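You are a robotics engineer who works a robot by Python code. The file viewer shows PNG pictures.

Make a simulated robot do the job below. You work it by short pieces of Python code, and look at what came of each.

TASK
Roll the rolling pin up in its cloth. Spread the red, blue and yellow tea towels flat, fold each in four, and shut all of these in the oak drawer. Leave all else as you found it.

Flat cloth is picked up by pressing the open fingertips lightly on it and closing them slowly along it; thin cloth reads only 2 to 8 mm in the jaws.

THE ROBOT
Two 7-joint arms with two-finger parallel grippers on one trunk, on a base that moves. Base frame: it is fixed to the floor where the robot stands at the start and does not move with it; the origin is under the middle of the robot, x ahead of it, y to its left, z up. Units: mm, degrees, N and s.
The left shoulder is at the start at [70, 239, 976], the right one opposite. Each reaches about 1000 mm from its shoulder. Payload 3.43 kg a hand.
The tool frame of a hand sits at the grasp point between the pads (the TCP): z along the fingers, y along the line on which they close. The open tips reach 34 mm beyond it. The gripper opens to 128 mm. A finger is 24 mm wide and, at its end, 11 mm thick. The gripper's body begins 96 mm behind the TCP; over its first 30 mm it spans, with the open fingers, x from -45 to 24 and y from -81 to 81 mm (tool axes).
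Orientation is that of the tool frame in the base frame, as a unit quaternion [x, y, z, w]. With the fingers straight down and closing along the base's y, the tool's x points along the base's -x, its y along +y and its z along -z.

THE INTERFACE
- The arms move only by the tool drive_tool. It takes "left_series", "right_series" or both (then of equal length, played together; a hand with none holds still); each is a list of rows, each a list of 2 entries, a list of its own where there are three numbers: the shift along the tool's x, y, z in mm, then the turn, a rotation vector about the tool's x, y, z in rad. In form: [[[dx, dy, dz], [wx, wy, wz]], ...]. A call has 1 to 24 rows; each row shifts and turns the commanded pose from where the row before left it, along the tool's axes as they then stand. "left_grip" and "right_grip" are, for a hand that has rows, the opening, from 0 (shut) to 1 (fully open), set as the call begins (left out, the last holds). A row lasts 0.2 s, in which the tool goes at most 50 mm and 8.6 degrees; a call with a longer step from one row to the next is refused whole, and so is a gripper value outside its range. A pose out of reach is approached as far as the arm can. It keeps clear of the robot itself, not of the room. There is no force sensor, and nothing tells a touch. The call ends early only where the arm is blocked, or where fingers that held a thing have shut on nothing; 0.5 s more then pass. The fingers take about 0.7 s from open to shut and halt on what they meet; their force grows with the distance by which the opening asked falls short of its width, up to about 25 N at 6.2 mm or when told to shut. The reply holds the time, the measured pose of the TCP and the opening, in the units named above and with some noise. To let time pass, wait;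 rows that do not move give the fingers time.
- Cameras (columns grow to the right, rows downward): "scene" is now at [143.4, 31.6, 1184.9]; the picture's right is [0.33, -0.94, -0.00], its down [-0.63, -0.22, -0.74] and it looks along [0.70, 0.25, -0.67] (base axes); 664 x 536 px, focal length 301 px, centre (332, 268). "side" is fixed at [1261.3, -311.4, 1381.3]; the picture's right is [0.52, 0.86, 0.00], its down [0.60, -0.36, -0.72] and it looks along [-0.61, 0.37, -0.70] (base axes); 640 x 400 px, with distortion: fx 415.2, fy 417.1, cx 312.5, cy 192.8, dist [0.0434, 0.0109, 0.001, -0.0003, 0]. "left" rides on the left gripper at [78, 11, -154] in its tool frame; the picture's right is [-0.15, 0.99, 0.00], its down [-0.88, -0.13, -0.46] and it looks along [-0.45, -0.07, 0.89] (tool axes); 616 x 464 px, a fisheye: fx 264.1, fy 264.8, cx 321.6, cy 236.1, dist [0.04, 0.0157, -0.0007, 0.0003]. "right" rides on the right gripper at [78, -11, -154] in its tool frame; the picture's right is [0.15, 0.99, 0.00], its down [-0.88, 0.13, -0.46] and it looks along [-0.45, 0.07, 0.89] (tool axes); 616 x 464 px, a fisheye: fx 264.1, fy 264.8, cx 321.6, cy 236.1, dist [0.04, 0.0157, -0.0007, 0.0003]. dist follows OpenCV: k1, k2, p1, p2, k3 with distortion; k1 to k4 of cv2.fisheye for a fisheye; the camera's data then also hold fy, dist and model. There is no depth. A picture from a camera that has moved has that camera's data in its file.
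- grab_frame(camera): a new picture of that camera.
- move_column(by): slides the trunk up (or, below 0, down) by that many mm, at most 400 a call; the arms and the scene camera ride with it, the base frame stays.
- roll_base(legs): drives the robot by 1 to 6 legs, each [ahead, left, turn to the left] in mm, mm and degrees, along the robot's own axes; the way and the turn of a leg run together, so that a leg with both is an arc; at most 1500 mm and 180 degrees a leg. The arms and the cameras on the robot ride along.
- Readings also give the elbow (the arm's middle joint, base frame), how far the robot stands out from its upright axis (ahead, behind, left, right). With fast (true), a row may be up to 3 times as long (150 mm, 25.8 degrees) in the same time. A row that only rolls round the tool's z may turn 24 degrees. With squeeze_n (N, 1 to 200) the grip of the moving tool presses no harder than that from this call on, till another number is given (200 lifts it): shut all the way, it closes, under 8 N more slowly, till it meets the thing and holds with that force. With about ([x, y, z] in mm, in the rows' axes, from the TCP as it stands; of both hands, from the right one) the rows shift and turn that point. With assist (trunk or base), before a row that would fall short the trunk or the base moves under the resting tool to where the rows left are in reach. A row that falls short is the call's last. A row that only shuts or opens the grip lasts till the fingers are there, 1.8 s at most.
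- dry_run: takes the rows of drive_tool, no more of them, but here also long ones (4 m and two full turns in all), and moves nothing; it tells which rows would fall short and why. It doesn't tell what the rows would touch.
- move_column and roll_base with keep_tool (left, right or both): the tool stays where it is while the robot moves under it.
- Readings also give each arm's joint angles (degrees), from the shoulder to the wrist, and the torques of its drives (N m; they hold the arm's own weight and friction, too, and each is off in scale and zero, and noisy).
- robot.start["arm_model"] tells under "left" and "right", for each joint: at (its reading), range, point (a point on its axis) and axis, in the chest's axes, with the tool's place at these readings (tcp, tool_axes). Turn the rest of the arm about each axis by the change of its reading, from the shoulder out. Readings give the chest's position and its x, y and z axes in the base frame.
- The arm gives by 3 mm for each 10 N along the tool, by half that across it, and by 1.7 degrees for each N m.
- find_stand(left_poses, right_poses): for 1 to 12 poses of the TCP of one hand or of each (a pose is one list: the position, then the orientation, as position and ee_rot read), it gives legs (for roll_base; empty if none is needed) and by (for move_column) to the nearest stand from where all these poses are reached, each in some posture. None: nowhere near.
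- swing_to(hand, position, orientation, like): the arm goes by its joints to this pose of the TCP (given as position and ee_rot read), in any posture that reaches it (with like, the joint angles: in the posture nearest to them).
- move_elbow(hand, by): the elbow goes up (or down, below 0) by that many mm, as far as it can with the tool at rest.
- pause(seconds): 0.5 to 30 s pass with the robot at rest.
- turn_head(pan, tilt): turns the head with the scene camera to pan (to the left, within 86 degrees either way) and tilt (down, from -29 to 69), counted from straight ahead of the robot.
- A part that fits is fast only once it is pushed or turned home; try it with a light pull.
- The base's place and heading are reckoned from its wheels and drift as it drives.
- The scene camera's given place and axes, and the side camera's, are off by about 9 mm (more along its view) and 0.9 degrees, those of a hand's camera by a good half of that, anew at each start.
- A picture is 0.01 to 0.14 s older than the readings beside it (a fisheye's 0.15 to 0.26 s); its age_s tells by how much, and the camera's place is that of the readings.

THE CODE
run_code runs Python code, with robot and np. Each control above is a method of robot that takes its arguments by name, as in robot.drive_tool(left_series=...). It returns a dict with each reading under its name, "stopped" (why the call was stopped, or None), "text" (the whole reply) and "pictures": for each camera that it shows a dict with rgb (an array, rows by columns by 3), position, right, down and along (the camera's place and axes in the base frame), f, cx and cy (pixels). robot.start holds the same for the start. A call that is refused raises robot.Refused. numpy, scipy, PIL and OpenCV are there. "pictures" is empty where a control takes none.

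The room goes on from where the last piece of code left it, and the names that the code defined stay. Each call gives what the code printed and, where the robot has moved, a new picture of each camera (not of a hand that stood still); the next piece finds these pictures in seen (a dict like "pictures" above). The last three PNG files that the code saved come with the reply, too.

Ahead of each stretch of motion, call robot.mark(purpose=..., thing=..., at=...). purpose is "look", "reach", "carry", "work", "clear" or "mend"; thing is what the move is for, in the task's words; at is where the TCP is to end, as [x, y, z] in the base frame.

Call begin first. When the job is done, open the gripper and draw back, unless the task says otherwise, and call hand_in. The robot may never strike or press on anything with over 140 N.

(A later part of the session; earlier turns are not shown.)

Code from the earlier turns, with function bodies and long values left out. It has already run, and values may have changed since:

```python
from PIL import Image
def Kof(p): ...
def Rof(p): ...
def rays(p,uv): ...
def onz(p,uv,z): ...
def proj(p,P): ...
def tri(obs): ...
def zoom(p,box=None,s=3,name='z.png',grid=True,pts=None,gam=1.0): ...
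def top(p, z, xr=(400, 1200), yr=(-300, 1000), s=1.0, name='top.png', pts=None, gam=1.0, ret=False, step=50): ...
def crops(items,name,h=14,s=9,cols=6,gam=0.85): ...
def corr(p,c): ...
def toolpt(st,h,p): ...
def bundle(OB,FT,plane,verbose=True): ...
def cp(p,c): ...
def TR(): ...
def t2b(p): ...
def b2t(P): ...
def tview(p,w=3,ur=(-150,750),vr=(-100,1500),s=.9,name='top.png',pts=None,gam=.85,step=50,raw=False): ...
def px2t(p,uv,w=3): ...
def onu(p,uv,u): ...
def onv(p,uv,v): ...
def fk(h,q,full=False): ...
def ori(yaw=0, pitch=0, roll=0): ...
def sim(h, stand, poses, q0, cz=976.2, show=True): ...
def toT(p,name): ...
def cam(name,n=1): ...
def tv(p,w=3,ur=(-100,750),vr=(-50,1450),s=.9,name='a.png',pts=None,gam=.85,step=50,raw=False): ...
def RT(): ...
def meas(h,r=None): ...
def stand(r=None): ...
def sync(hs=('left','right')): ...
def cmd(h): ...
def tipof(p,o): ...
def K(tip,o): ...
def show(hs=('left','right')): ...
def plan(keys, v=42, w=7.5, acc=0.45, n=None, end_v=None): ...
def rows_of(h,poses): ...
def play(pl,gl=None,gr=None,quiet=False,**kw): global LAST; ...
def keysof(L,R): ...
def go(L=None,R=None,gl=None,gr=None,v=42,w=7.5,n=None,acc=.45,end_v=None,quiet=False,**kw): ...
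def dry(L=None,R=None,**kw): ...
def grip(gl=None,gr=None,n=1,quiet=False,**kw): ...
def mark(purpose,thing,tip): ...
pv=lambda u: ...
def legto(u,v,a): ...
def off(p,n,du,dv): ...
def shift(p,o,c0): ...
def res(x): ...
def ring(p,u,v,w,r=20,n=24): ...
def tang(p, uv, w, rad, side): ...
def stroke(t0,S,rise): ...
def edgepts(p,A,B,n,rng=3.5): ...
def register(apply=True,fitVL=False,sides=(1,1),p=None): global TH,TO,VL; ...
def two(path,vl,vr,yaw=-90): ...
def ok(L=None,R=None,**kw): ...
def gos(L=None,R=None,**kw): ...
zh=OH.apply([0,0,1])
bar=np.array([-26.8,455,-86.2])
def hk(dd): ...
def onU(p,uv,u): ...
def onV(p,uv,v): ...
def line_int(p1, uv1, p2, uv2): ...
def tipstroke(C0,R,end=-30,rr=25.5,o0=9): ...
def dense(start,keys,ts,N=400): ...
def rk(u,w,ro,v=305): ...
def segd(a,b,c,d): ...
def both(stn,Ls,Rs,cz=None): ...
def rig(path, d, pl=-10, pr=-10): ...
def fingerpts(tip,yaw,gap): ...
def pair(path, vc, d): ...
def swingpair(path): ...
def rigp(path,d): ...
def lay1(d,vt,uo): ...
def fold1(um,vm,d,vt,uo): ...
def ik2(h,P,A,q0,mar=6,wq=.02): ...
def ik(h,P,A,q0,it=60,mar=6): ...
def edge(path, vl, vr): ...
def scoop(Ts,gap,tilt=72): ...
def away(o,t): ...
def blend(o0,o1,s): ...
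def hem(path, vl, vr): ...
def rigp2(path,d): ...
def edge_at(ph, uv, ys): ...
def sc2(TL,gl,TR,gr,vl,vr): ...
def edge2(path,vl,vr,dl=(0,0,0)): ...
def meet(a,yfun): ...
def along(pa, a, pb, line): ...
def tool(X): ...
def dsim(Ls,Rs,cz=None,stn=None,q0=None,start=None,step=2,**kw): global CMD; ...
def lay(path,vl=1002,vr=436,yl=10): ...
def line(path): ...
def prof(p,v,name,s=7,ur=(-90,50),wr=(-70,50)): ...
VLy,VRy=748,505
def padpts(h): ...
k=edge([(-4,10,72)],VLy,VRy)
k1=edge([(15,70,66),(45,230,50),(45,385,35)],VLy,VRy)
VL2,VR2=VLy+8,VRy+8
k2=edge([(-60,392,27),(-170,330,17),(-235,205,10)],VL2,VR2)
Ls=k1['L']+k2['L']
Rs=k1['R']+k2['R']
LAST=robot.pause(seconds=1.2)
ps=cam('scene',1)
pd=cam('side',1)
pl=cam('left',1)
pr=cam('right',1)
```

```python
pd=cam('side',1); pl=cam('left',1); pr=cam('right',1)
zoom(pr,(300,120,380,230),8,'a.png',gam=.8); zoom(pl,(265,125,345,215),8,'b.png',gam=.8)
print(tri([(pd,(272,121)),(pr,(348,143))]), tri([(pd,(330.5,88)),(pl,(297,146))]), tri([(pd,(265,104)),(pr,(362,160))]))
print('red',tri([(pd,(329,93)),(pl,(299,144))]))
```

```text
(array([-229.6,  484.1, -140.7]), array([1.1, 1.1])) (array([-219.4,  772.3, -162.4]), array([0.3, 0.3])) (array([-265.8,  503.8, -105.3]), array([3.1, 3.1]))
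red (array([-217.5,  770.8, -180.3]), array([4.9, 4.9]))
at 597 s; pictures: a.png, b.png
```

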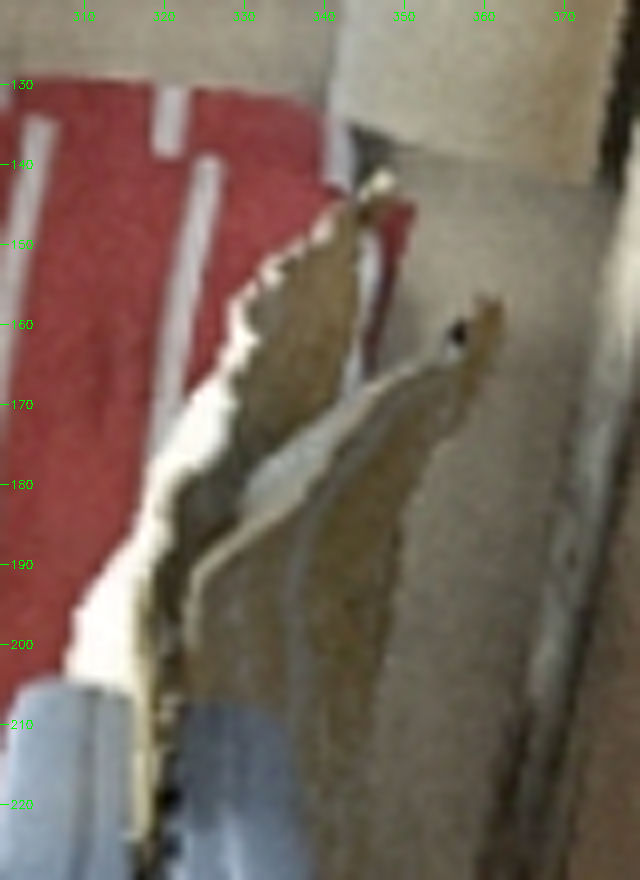

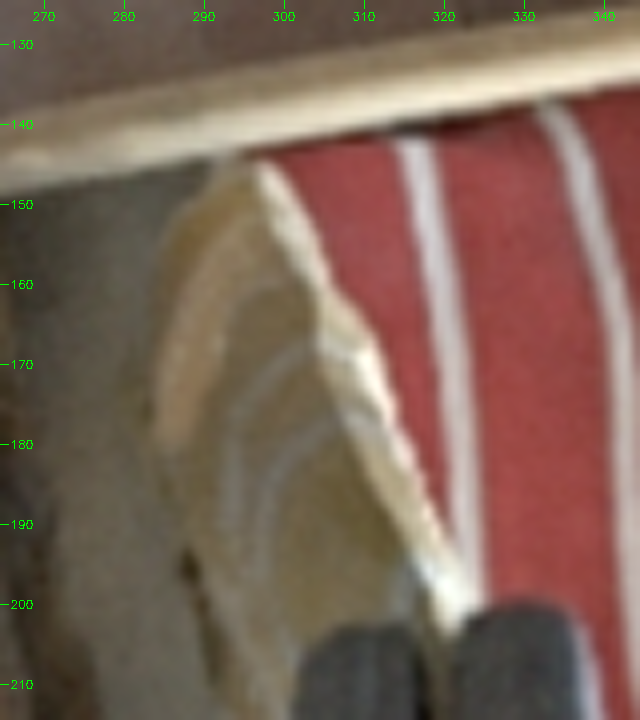

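```python
VL2,VR2=759,509
mark('work','yellow tea towel',(-25,VL2,14))
k=edge([(-222,188,11),(-175,166,13),(-112,120,18),(-56,60,22),(-26,14,24)],VL2,VR2)
gos(**k,v=26,gl=0,gr=0,acc=.35,end_v=.3)
ps=cam('scene',2); pd=cam('side',2); pl=cam('left',2); pr=cam('right',2)
a=tv(pl,-182,(-300,40),(600,820),2.4,None,step=25); b=tv(pr,-182,(-300,40),(420,640),2.4,None,step=25)
Image.fromarray(np.hstack([a,b])).save('a.png'); zoom(pd,(230,30,400,170),6,'b.png')
zoom(ps,(230,280,420,400),6,'c.png',gam=.7)
```

```text
14 rows
left tip [-25.1 757.8  14.2] err [ 1.  -1.3  0.3] [ 0.2  0.2 -0. ] gap 2.8 q [83, 31, -102, 99, 58, -69, -13] tq [28.02, 0.07, 10.39, 2.2, -0.54, 0.01, 0.1]
right tip [-25.  508.6  13.2] err [ 1.1 -0.2 -0.8] [-0.2  0.  -0.1] gap 2.8 q [92, 25, -116, 97, 62, -60, -5] tq [28.72, 0.06, 9.96, -0.78, -0.73, 0.32, 0.03]
stand [-735.1  619.8   -0.1] chest [-196.1, 58.9, 1199.6] t 601.4
at 601 s; pictures: scene, right, left, side, a.png, b.png, c.png
```

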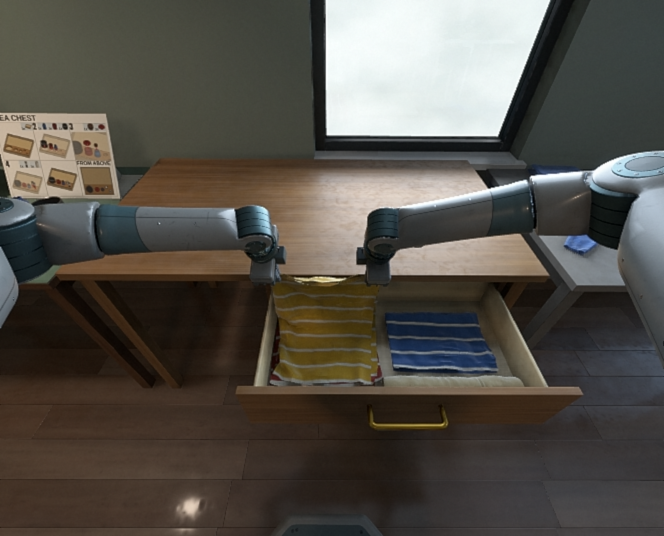

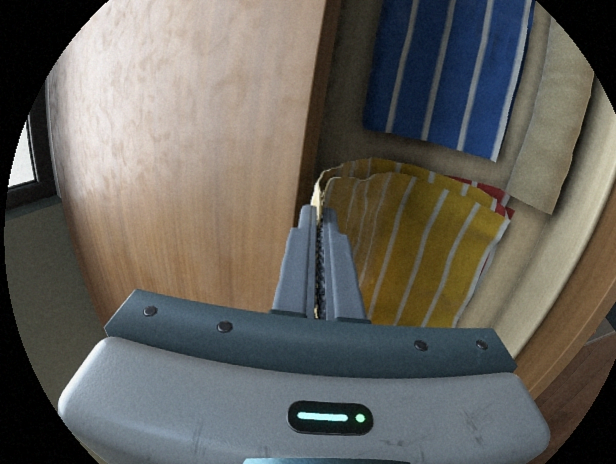

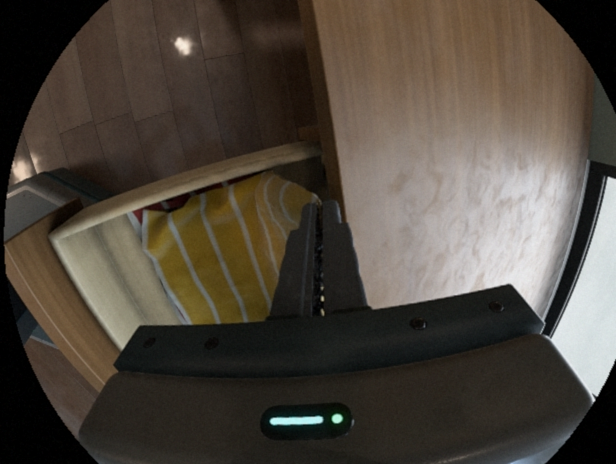

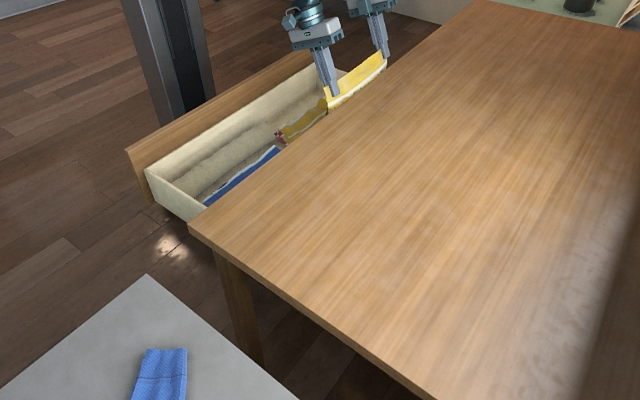

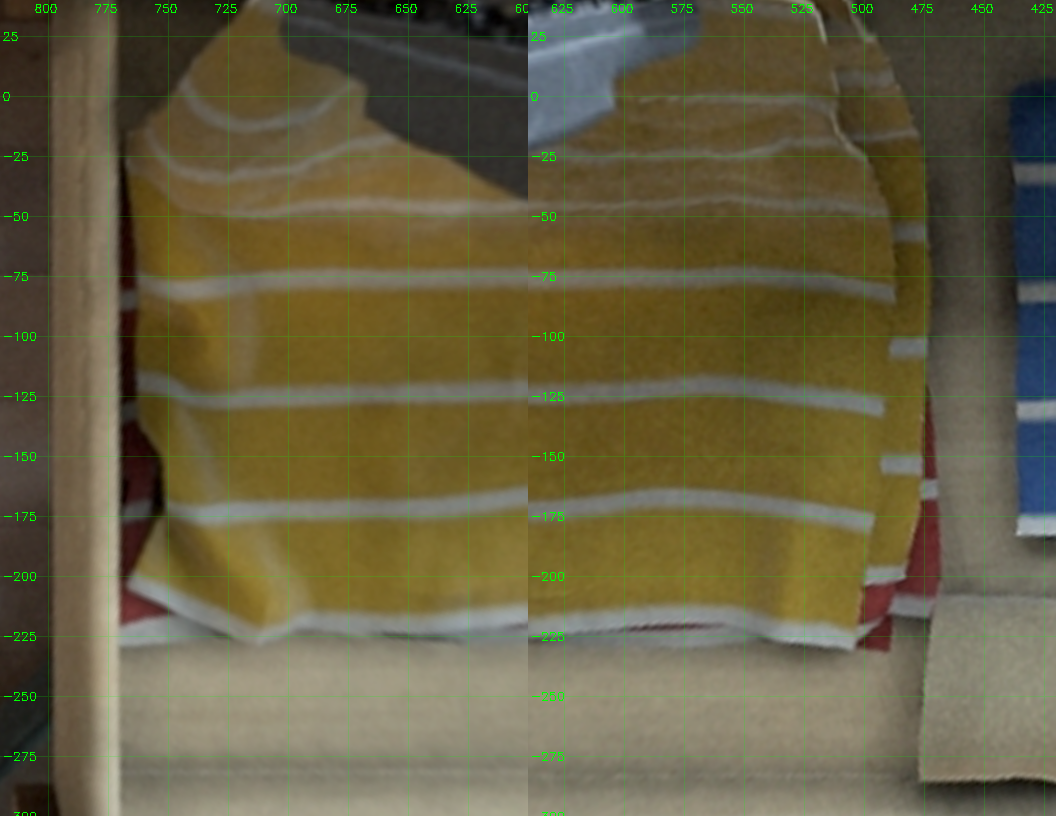

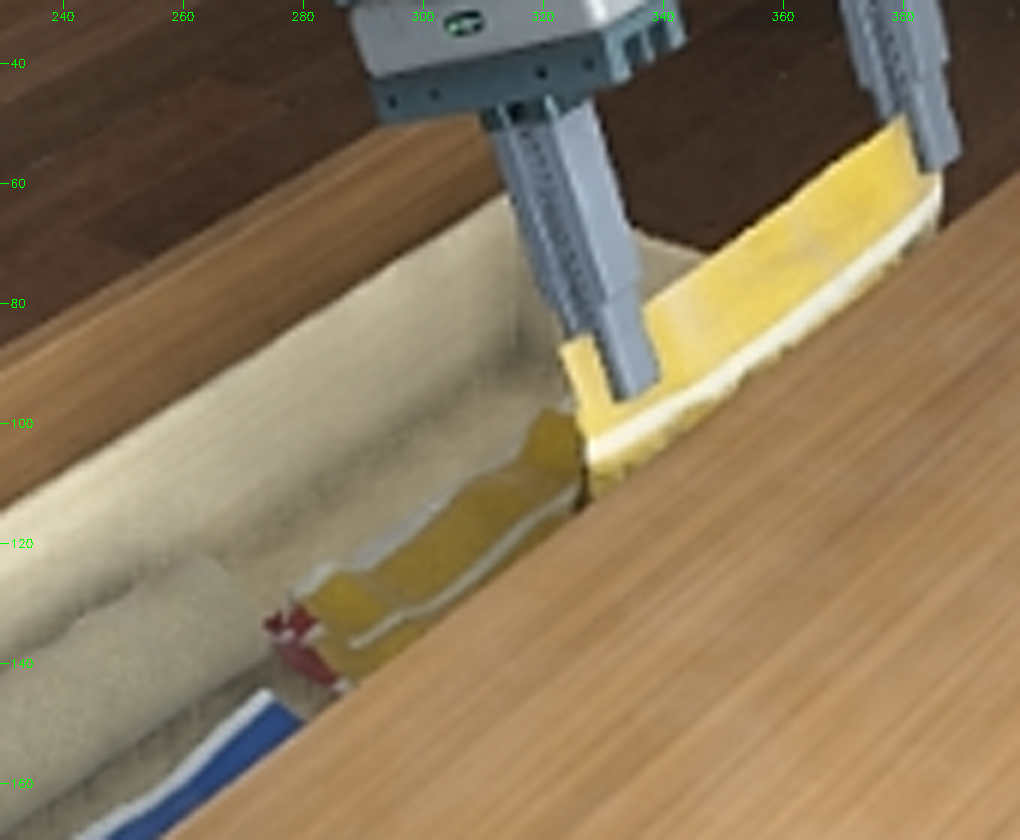

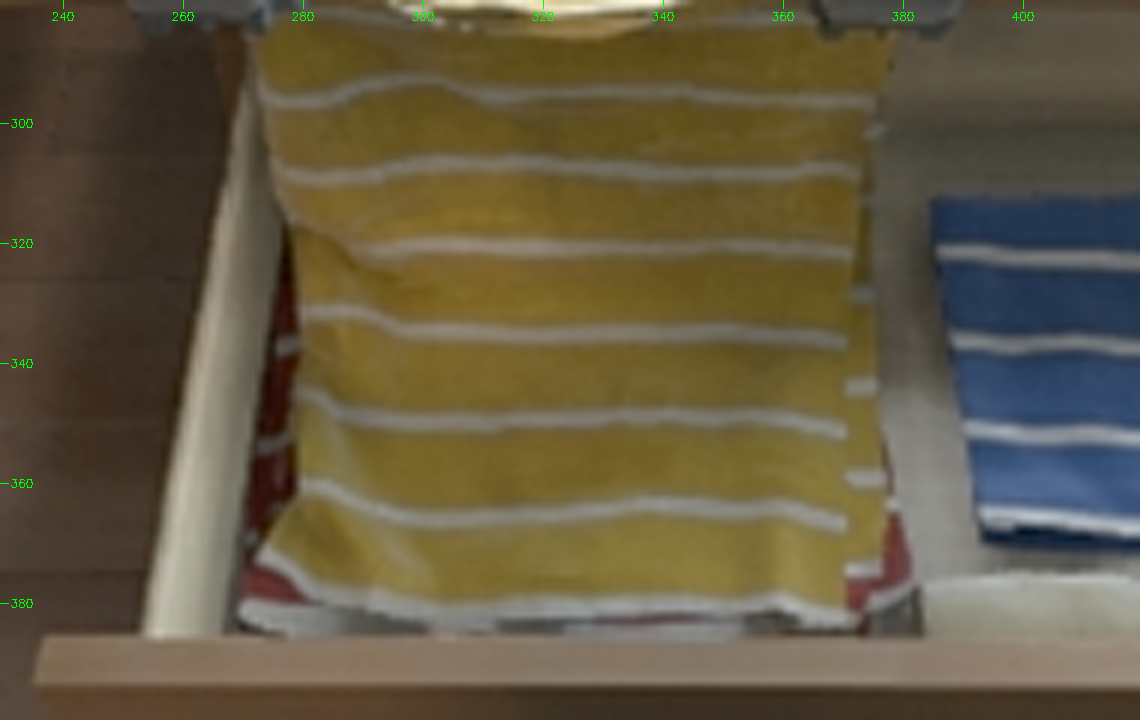

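```python
mark('work','yellow tea towel',(-185,VL2,-153))
k=edge([(-43,-24,20),(-98,-56,14),(-150,-106,9),(-174,-150,8)],VL2,VR2)
gos(**k,v=22,gl=0,gr=0,acc=.35,end_v=.3)
ps=cam('scene',2); pd=cam('side',2); pl=cam('left',2); pr=cam('right',2)
a=tv(pl,-175,(-300,40),(600,820),2.4,None,step=25); b=tv(pr,-175,(-300,40),(420,640),2.4,None,step=25)
Image.fromarray(np.hstack([a,b])).save('a.png')
zoom(ps,(230,280,420,400),6,'c.png',gam=.7)
```

```text
13 rows
left tip [-173.4  758.5 -150. ] err [ 0.5 -0.5 -0. ] [ 0.1 -0.2  0. ] gap 2.8 q [69, 31, -107, 101, 56, -67, -8] tq [24.8, 1.32, 8.73, 3.61, -0.24, 0.02, 0.1]
right tip [-173.6  508.8 -150.2] err [ 0.3 -0.1 -0.2] [-0.2 -0.1 -0. ] gap 2.8 q [78, 24, -120, 100, 61, -58, 0] tq [25.6, 0.44, 8.54, 0.94, -0.39, 0.36, 0.05]
stand [-735.1  619.8   -0.1] chest [-196.7, 58.7, 1201.2] t 604.5
at 605 s; pictures: scene, right, left, side, a.png, c.png
```

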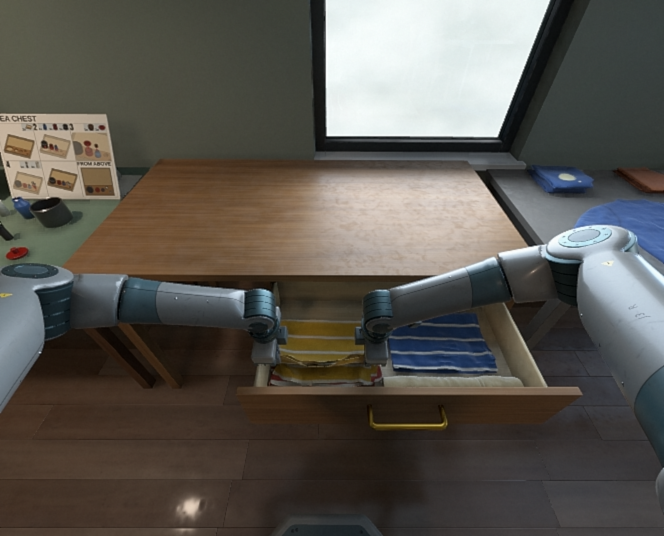

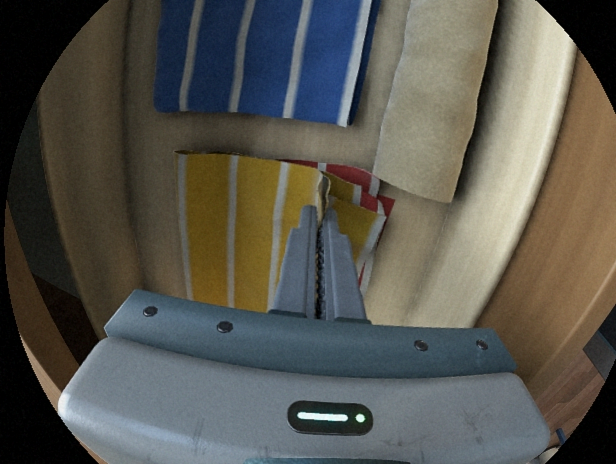

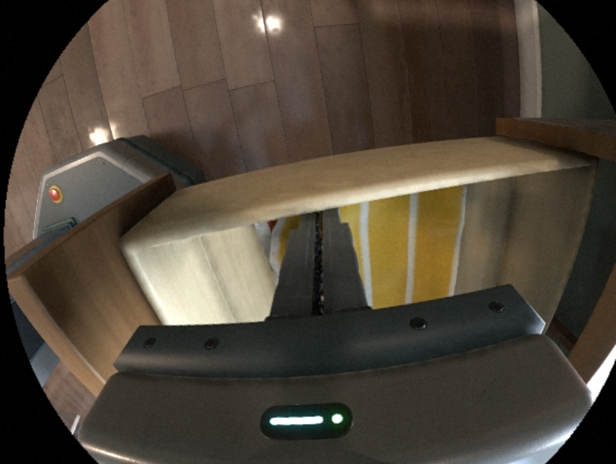

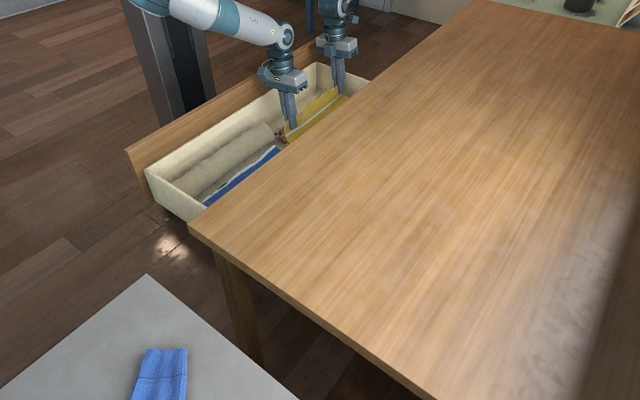

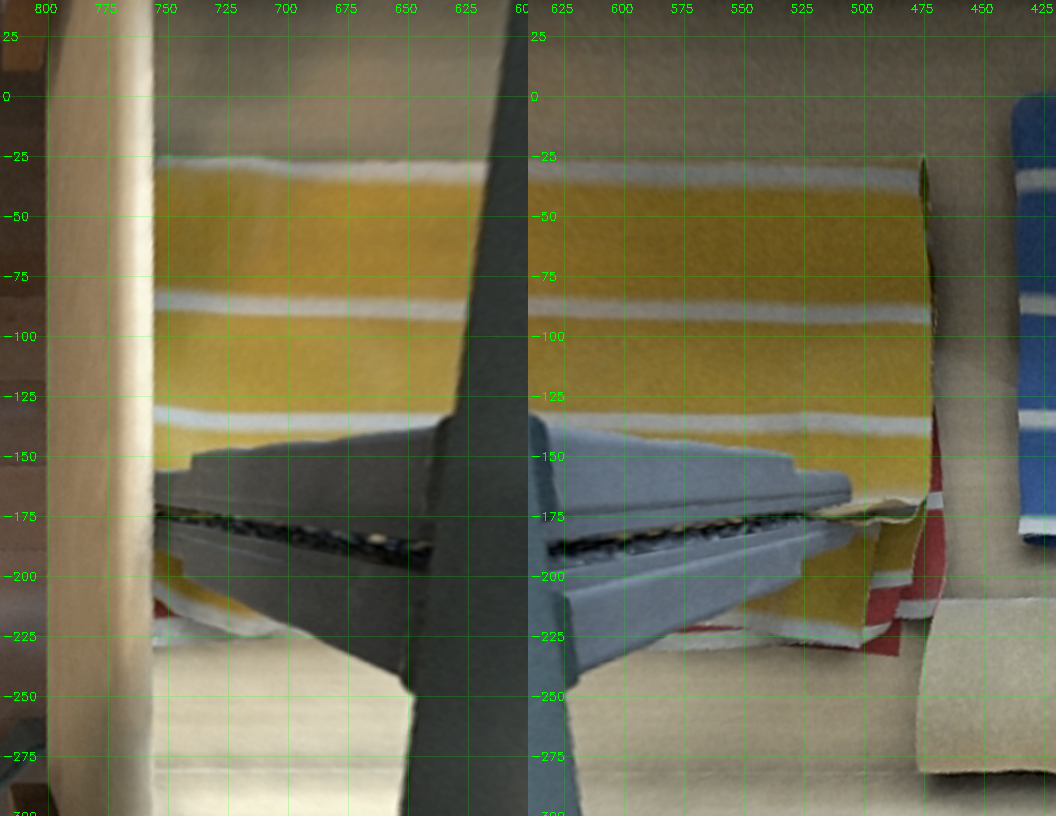

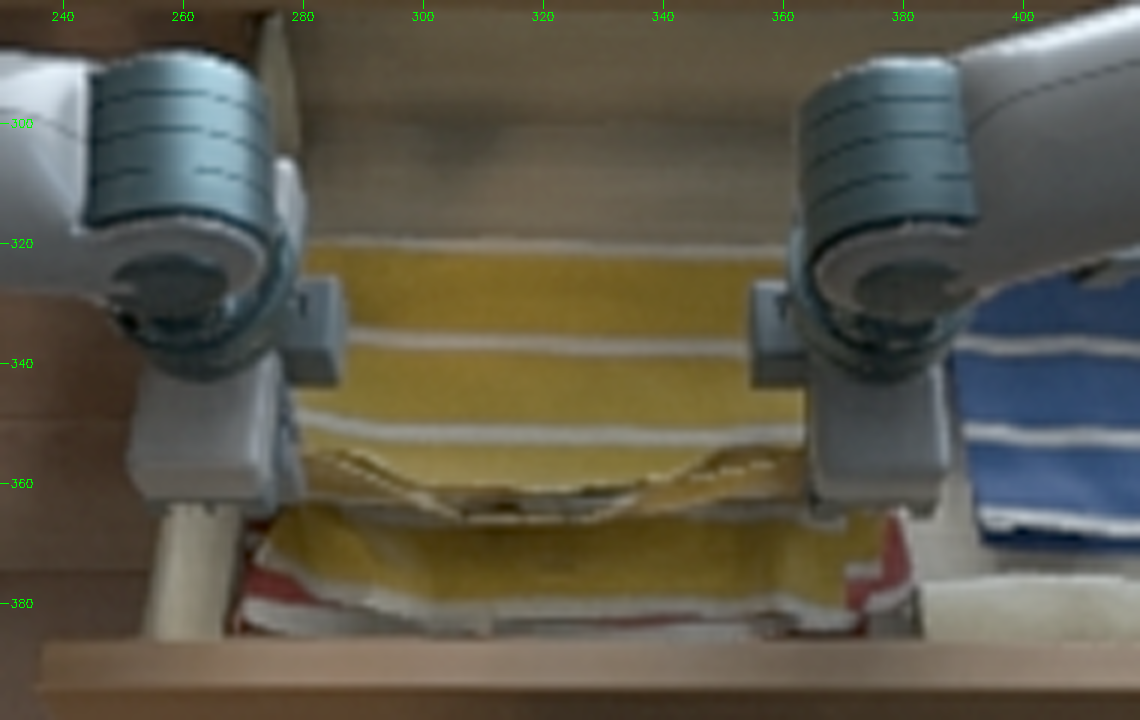

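```python
mark('clear','yellow tea towel',(-205,VL2,40))
grip(gl=26,gr=26,squeeze_n=200,quiet=True)
k=edge([(-183,-140,8),(-201,-120,6),(-208,-70,4),(-208,30,3)],VL2,VR2)
gos(**k,v=30,acc=.35)
ps=cam('scene',3); pd=cam('side',2); pl=cam('left',2); pr=cam('right',2)
a=tv(pl,-175,(-300,40),(600,820),2.4,None,step=25); b=tv(pr,-175,(-300,40),(420,640),2.4,None,step=25)
Image.fromarray(np.hstack([a,b])).save('a.png')
zoom(ps,(230,280,420,400),6,'c.png',gam=.7)
```

```text
9 rows
left tip [-207.8  758.8   30.3] err [ 0.2 -0.   0.3] [-0.3 -0.1  0. ] gap 25.8 q [85, 36, -100, 118, 77, -80, -6] tq [25.02, -0.5, 9.84, 2.72, 0.07, -0.14, 0.07]
right tip [-207.2  508.6   29.6] err [ 0.8 -0.4 -0.4] [0.1 0.  0. ] gap 25.8 q [96, 29, -114, 116, 81, -68, -2] tq [26.09, 0.2, 9.77, -0.41, -0.15, 0.2, 0.05]
stand [-735.1  619.8   -0.1] chest [-196.8, 58.7, 1201.2] t 607.5
at 608 s; pictures: scene, right, left, side, a.png, c.png
```

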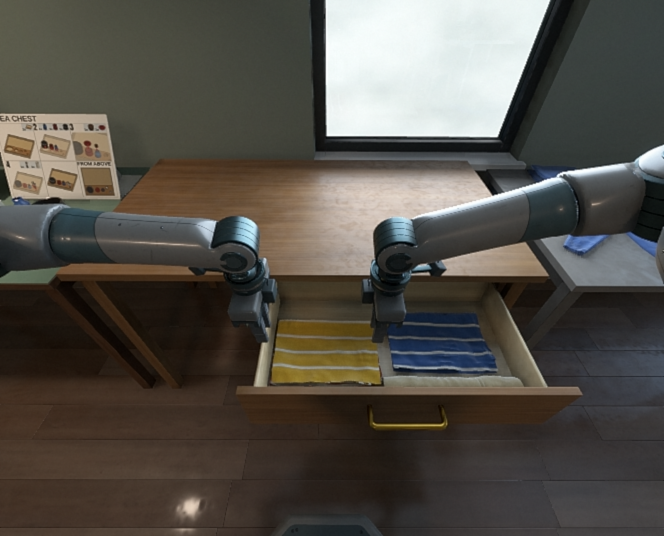

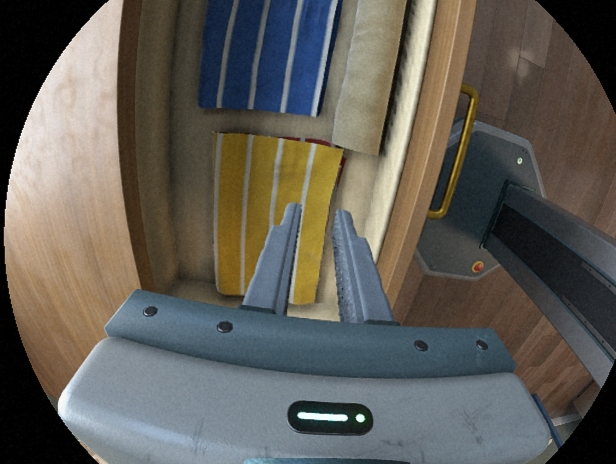

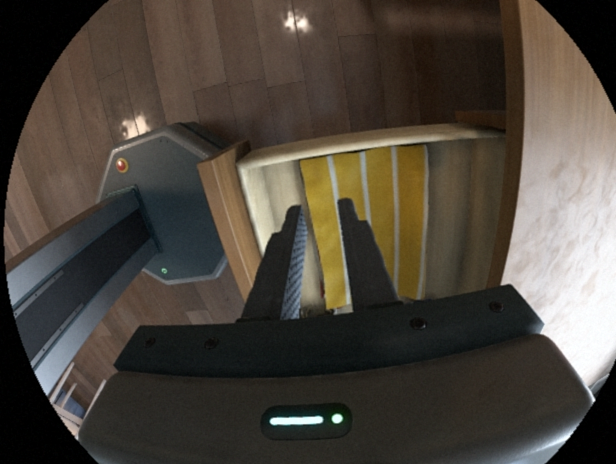

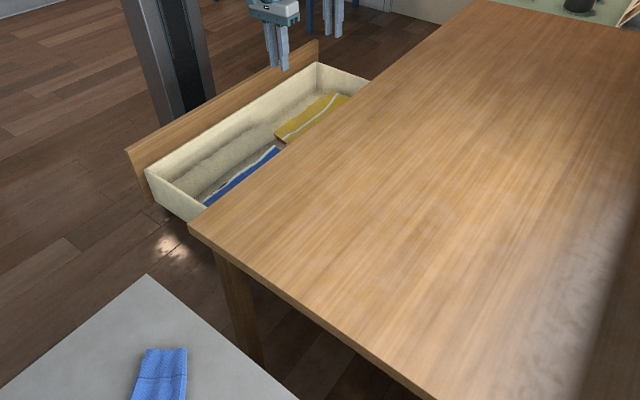

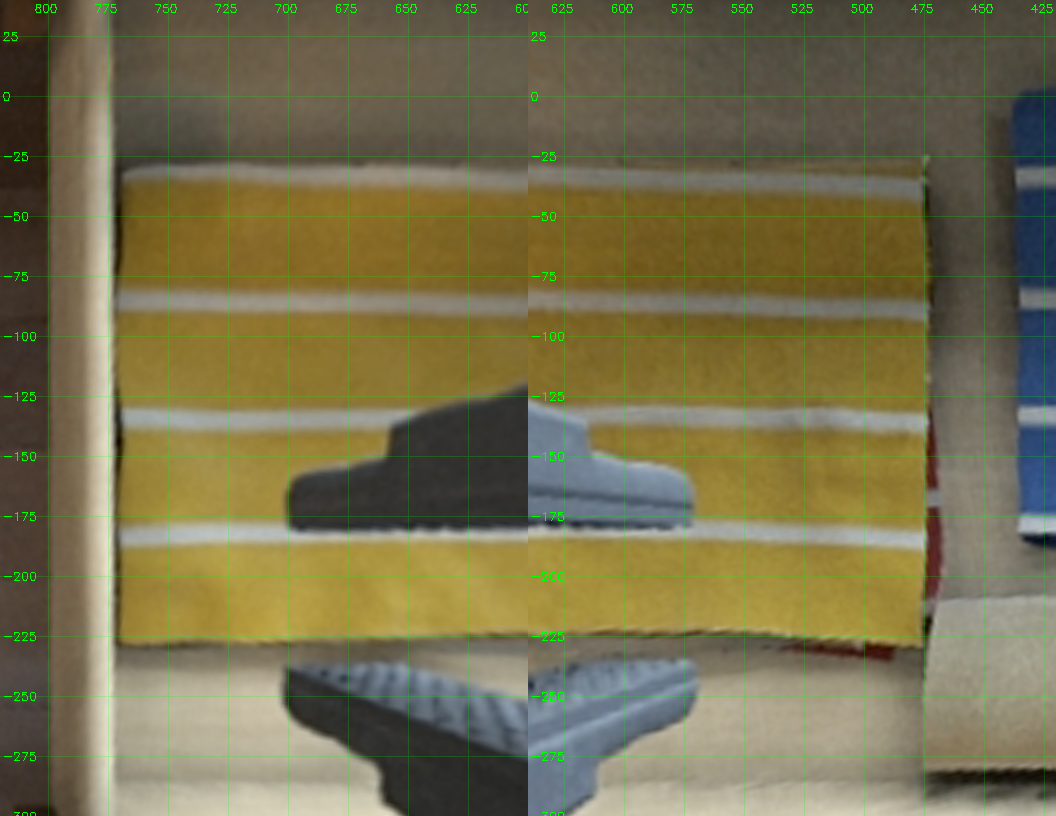

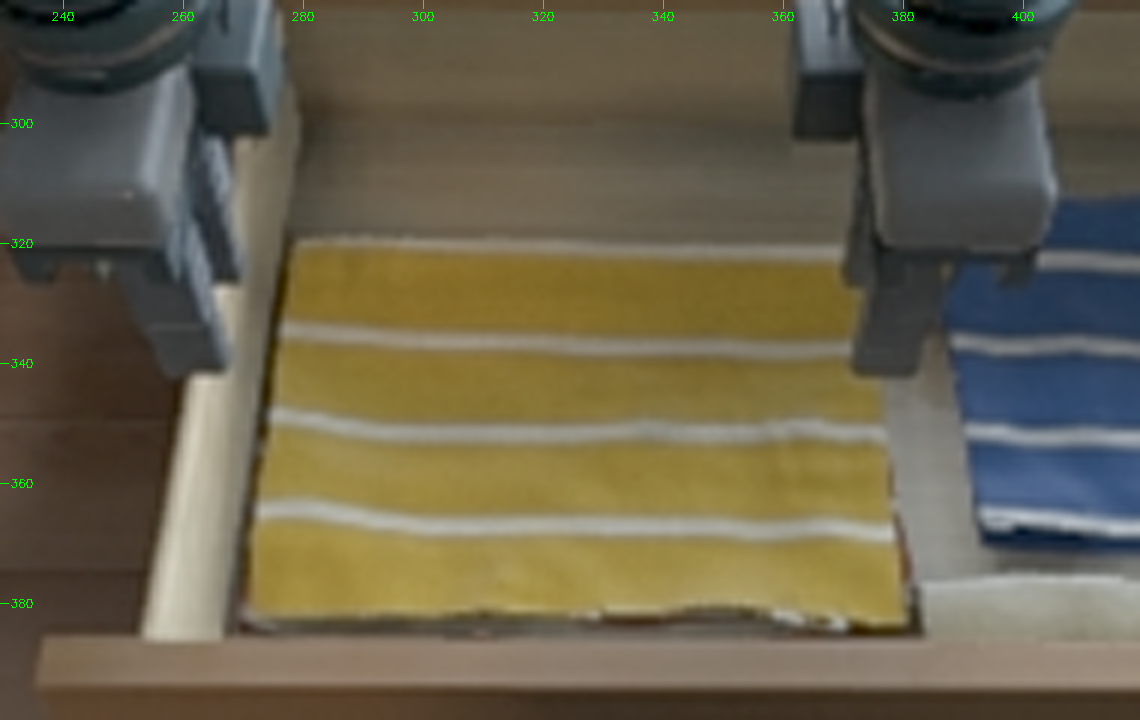

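```python
print(bar,zh)
ps=cam('scene',4); pr=cam('right',3); pl=cam('left',2); pd=cam('side',3); FIN=dict(s=ps,r=pr,l=pl,d=pd)
zoom(pr,(400,60,500,240),5,'a.png',pts=proj(pr,np.array([[-364,v,-86.2] for v in range(364,525,20)])))
zoom(ps,(340,380,480,445),7,'b.png',pts=proj(ps,np.array([[-364,v,-86.2] for v in range(364,525,20)])))
tv(pr,-170,(-320,70),(80,560),2.2,'c.png')
def hr(dd,t,back=0):
    o=ori(90,0,-t); z=o.apply([0,0,1]); return K(np.array([-26.8-dd,448,-86.2])+(16-back)*z,o)
Rs=[K((-290,480,45),ori(90,0,-6)),hr(337,14,85),hr(337,14)]+[hr(250,20),hr(100,28),hr(-8,30)]
o=sim('right',stand(),Rs,LAST['right_joint angles'],LAST['chest position'][2])
```

```text
[-26.8 455.  -86.2] [ 0.5  0.  -0.9]
right [-294.  480.   79.] [  96.   34. -115.  133.   72.  -72.   12.] 0.0 0.0 elbow [-295.  163.  430.]
right [-389.  448.   14.] [ 62.  40. -96. 138.  50. -94.   9.] 48.7 5.7 elbow [-357.  132.  236.]
right [-368.  448.  -69.] [  54.   43. -102.  138.   32.  -89.   10.] 0.0 0.0 elbow [-395.  114.  203.]
right [-283.  448.  -69.] [  58.   42. -100.  129.   31.  -83.    4.] 0.0 0.0 elbow [-379.  117.  220.]
right [-135.  448.  -70.] [ 63.  38. -98. 109.  32. -71.  -5.] 0.0 0.0 elbow [-349.  142.  238.]
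right [-28. 448. -71.] [ 66.  32. -96.  90.  38. -61. -15.] 0.0 0.0 elbow [-319.  180.  247.]
at 608 s; pictures: a.png, b.png, c.png
```

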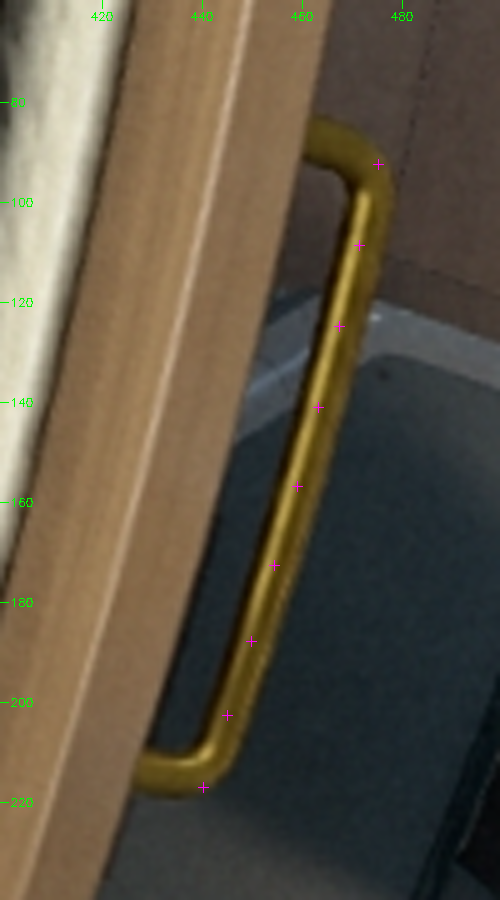

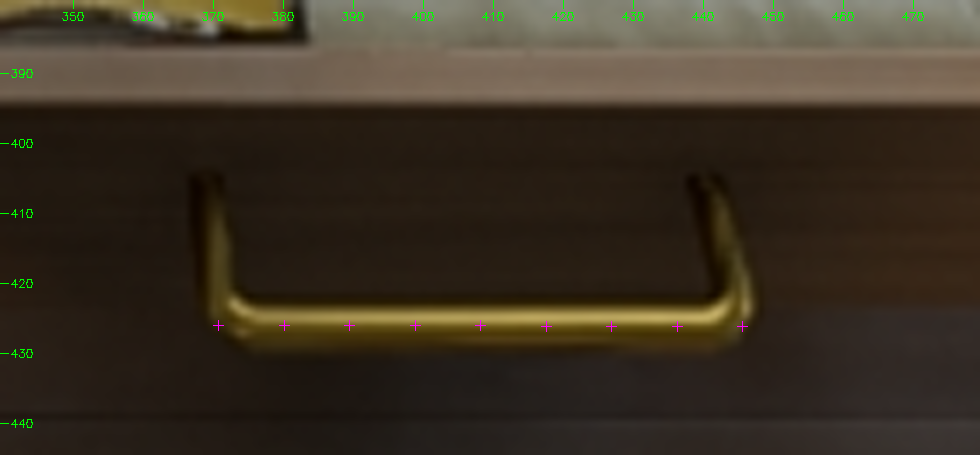

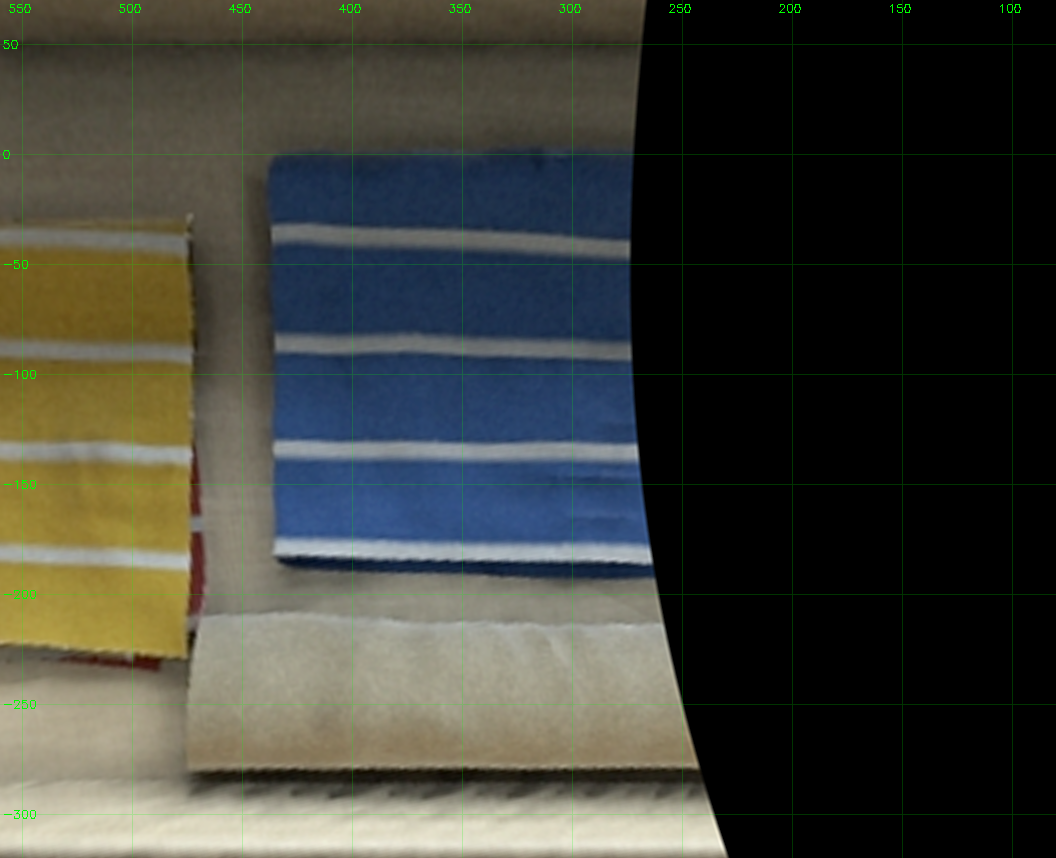

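```python
mark('reach','oak drawer',(-359,446,-101))
LAST=robot.roll_base(legs=[[-78,0,0]]); sync()
register(sides=(1,1)); print(stand())
def hr(dd,t,back=0):
    o=ori(90,0,-t); z=o.apply([0,0,1]); return K(np.array([-26.8-dd,446,-86.2])+(16-back)*z,o)
Rs=[K((-350,470,20),ori(90,0,-12)),hr(337,18,62)]
gos(R=Rs,gr=38,v=36,acc=.4)
pr=cam('right',2)
zoom(pr,(240,60,420,300),4,'a.png',pts=proj(pr,np.array([[-363.8,v,-86.2] for v in range(364,525,20)])),gam=.8)
```

```text
reg du,dv,dth,dVL [0.75, -0.33, 0.02, 0.0] n 39 19 19 inl 26 12 8
[-810.3  617.2    0.1]
7 rows
right tip [-378.4  445.8  -43. ] err [-0.3 -0.4 -0.5] [0.2 0.2 0.2] gap 37.8 q [84, 37, -125, 139, 39, -77, 25] tq [21.0, 1.76, 7.18, 3.44, -0.44, 0.12, -0.05]
stand [-810.3  617.3    0.1] chest [-267.3, 30.3, 1201.2] t 611.4
at 611 s; pictures: scene, right, left, side, a.png
```

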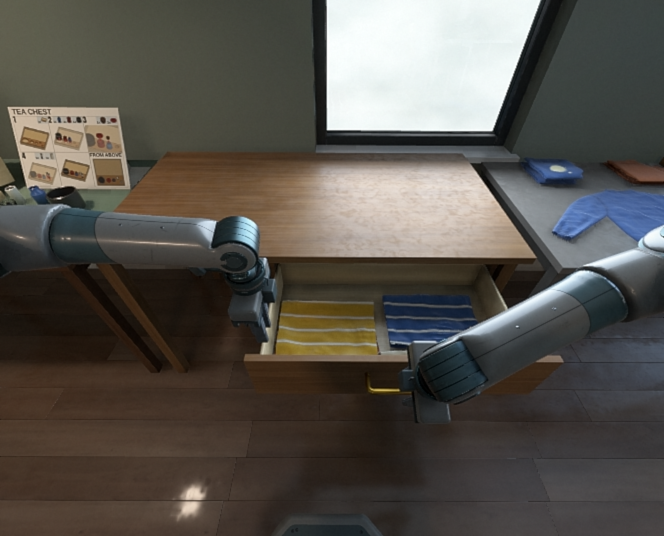

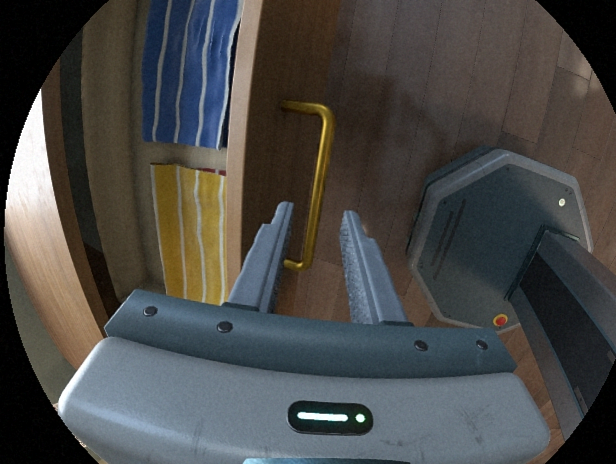

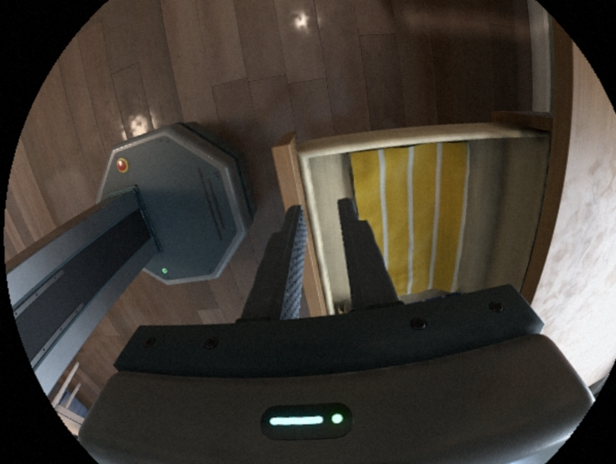

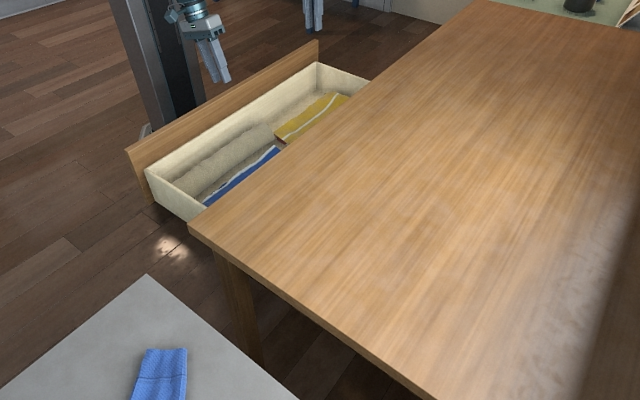

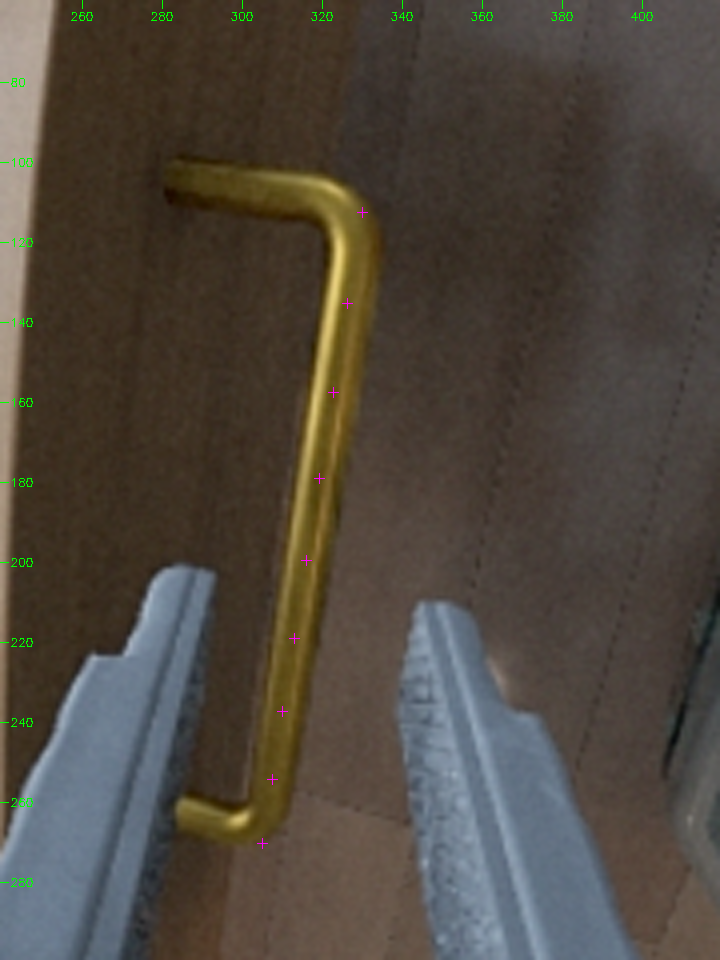

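```python
gos(R=[hr(337,20)],v=24,quiet=True)
grip(gr=0,squeeze_n=200)
assert 9<LAST['right_finger_gap']<14
mark('work','oak drawer',(-21,446,-101))
gos(R=[hr(150,20),hr(14,20)],v=17,acc=.14,end_v=.14)
pr=cam('right',2); pl=cam('left',2)
zoom(pr,(140,60,420,320),3,'a.png',gam=.7)
```

```text
1 rows
right tip [-357.4  445.8 -100.9] err [ 0.8 -0.2  0.3] [-0.  -0.3  0.3] gap 11.8 q [78, 36, -126, 131, 30, -74, 24] tq [19.75, 1.59, 6.13, 4.51, 0.04, 0.47, 0.09]
stand [-810.3  617.3    0.1] chest [-267.0, 30.4, 1201.2] t 613.4
26 rows
right tip [ -43.2  446.9 -101.3] err [-7.4  0.7  0.1] [0.2 0.9 0.6] gap 11.8 q [84, 22, -122, 73, 74, -45, -26] tq [34.97, 1.56, 10.03, -6.96, -2.81, 2.08, 0.23]
stand [-810.3  617.3    0.1] chest [-268.8, 30.1, 1201.8] t 619.6
at 620 s; pictures: scene, right, side, a.png
```

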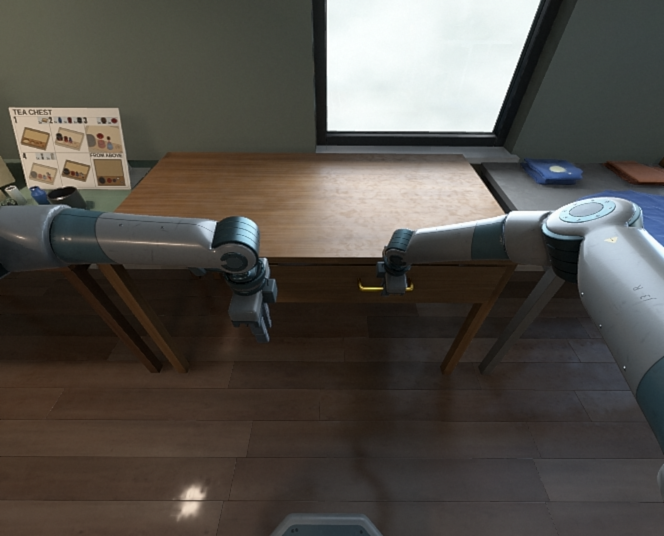

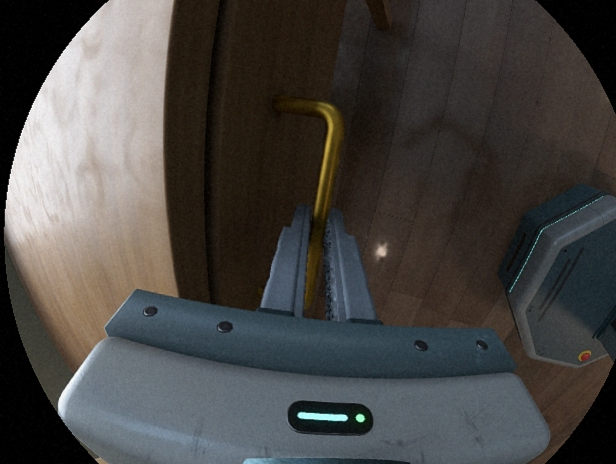

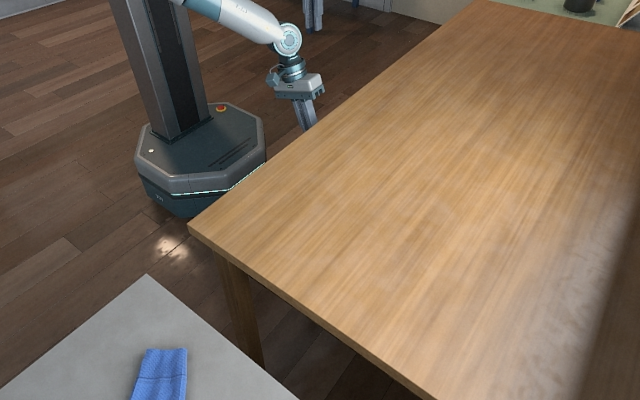

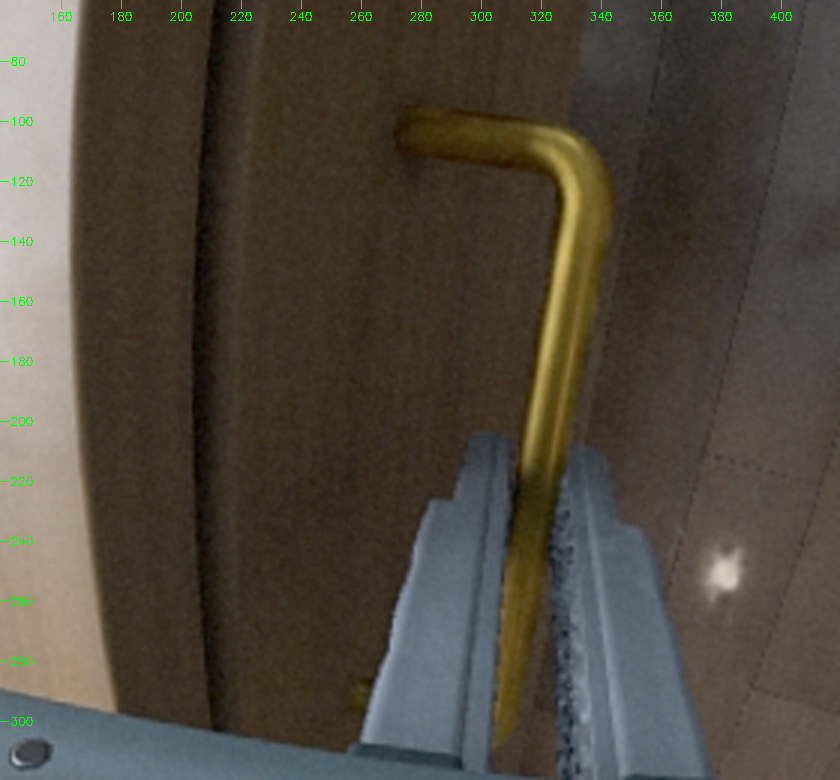

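```python
gos(R=[hr(-7,20)],v=5,acc=.4)
gos(R=[hr(-11,20)],v=2.5,acc=1)
```

```text
6 rows
right tip [ -21.5  446.9 -101.3] err [-6.7  0.7  0.1] [0.2 0.9 0.6] gap 11.8 q [82, 20, -120, 67, 78, -45, -32] tq [35.36, 1.31, 9.9, -7.03, -2.55, 2.48, 0.14]
stand [-810.3  617.2    0.1] chest [-268.8, 30.1, 1201.8] t 621.1
2 rows
right tip [ -19.8  446.9 -101.3] err [-8.9  0.8  0.1] [0.1 1.  0.6] gap 11.8 q [83, 20, -121, 66, 79, -45, -33] tq [39.27, 1.71, 10.59, -9.23, -3.3, 3.69, 0.06]
stand [-810.4  617.3    0.1] chest [-269.9, 29.8, 1201.5] t 621.9
at 622 s; pictures: scene, right, side
```

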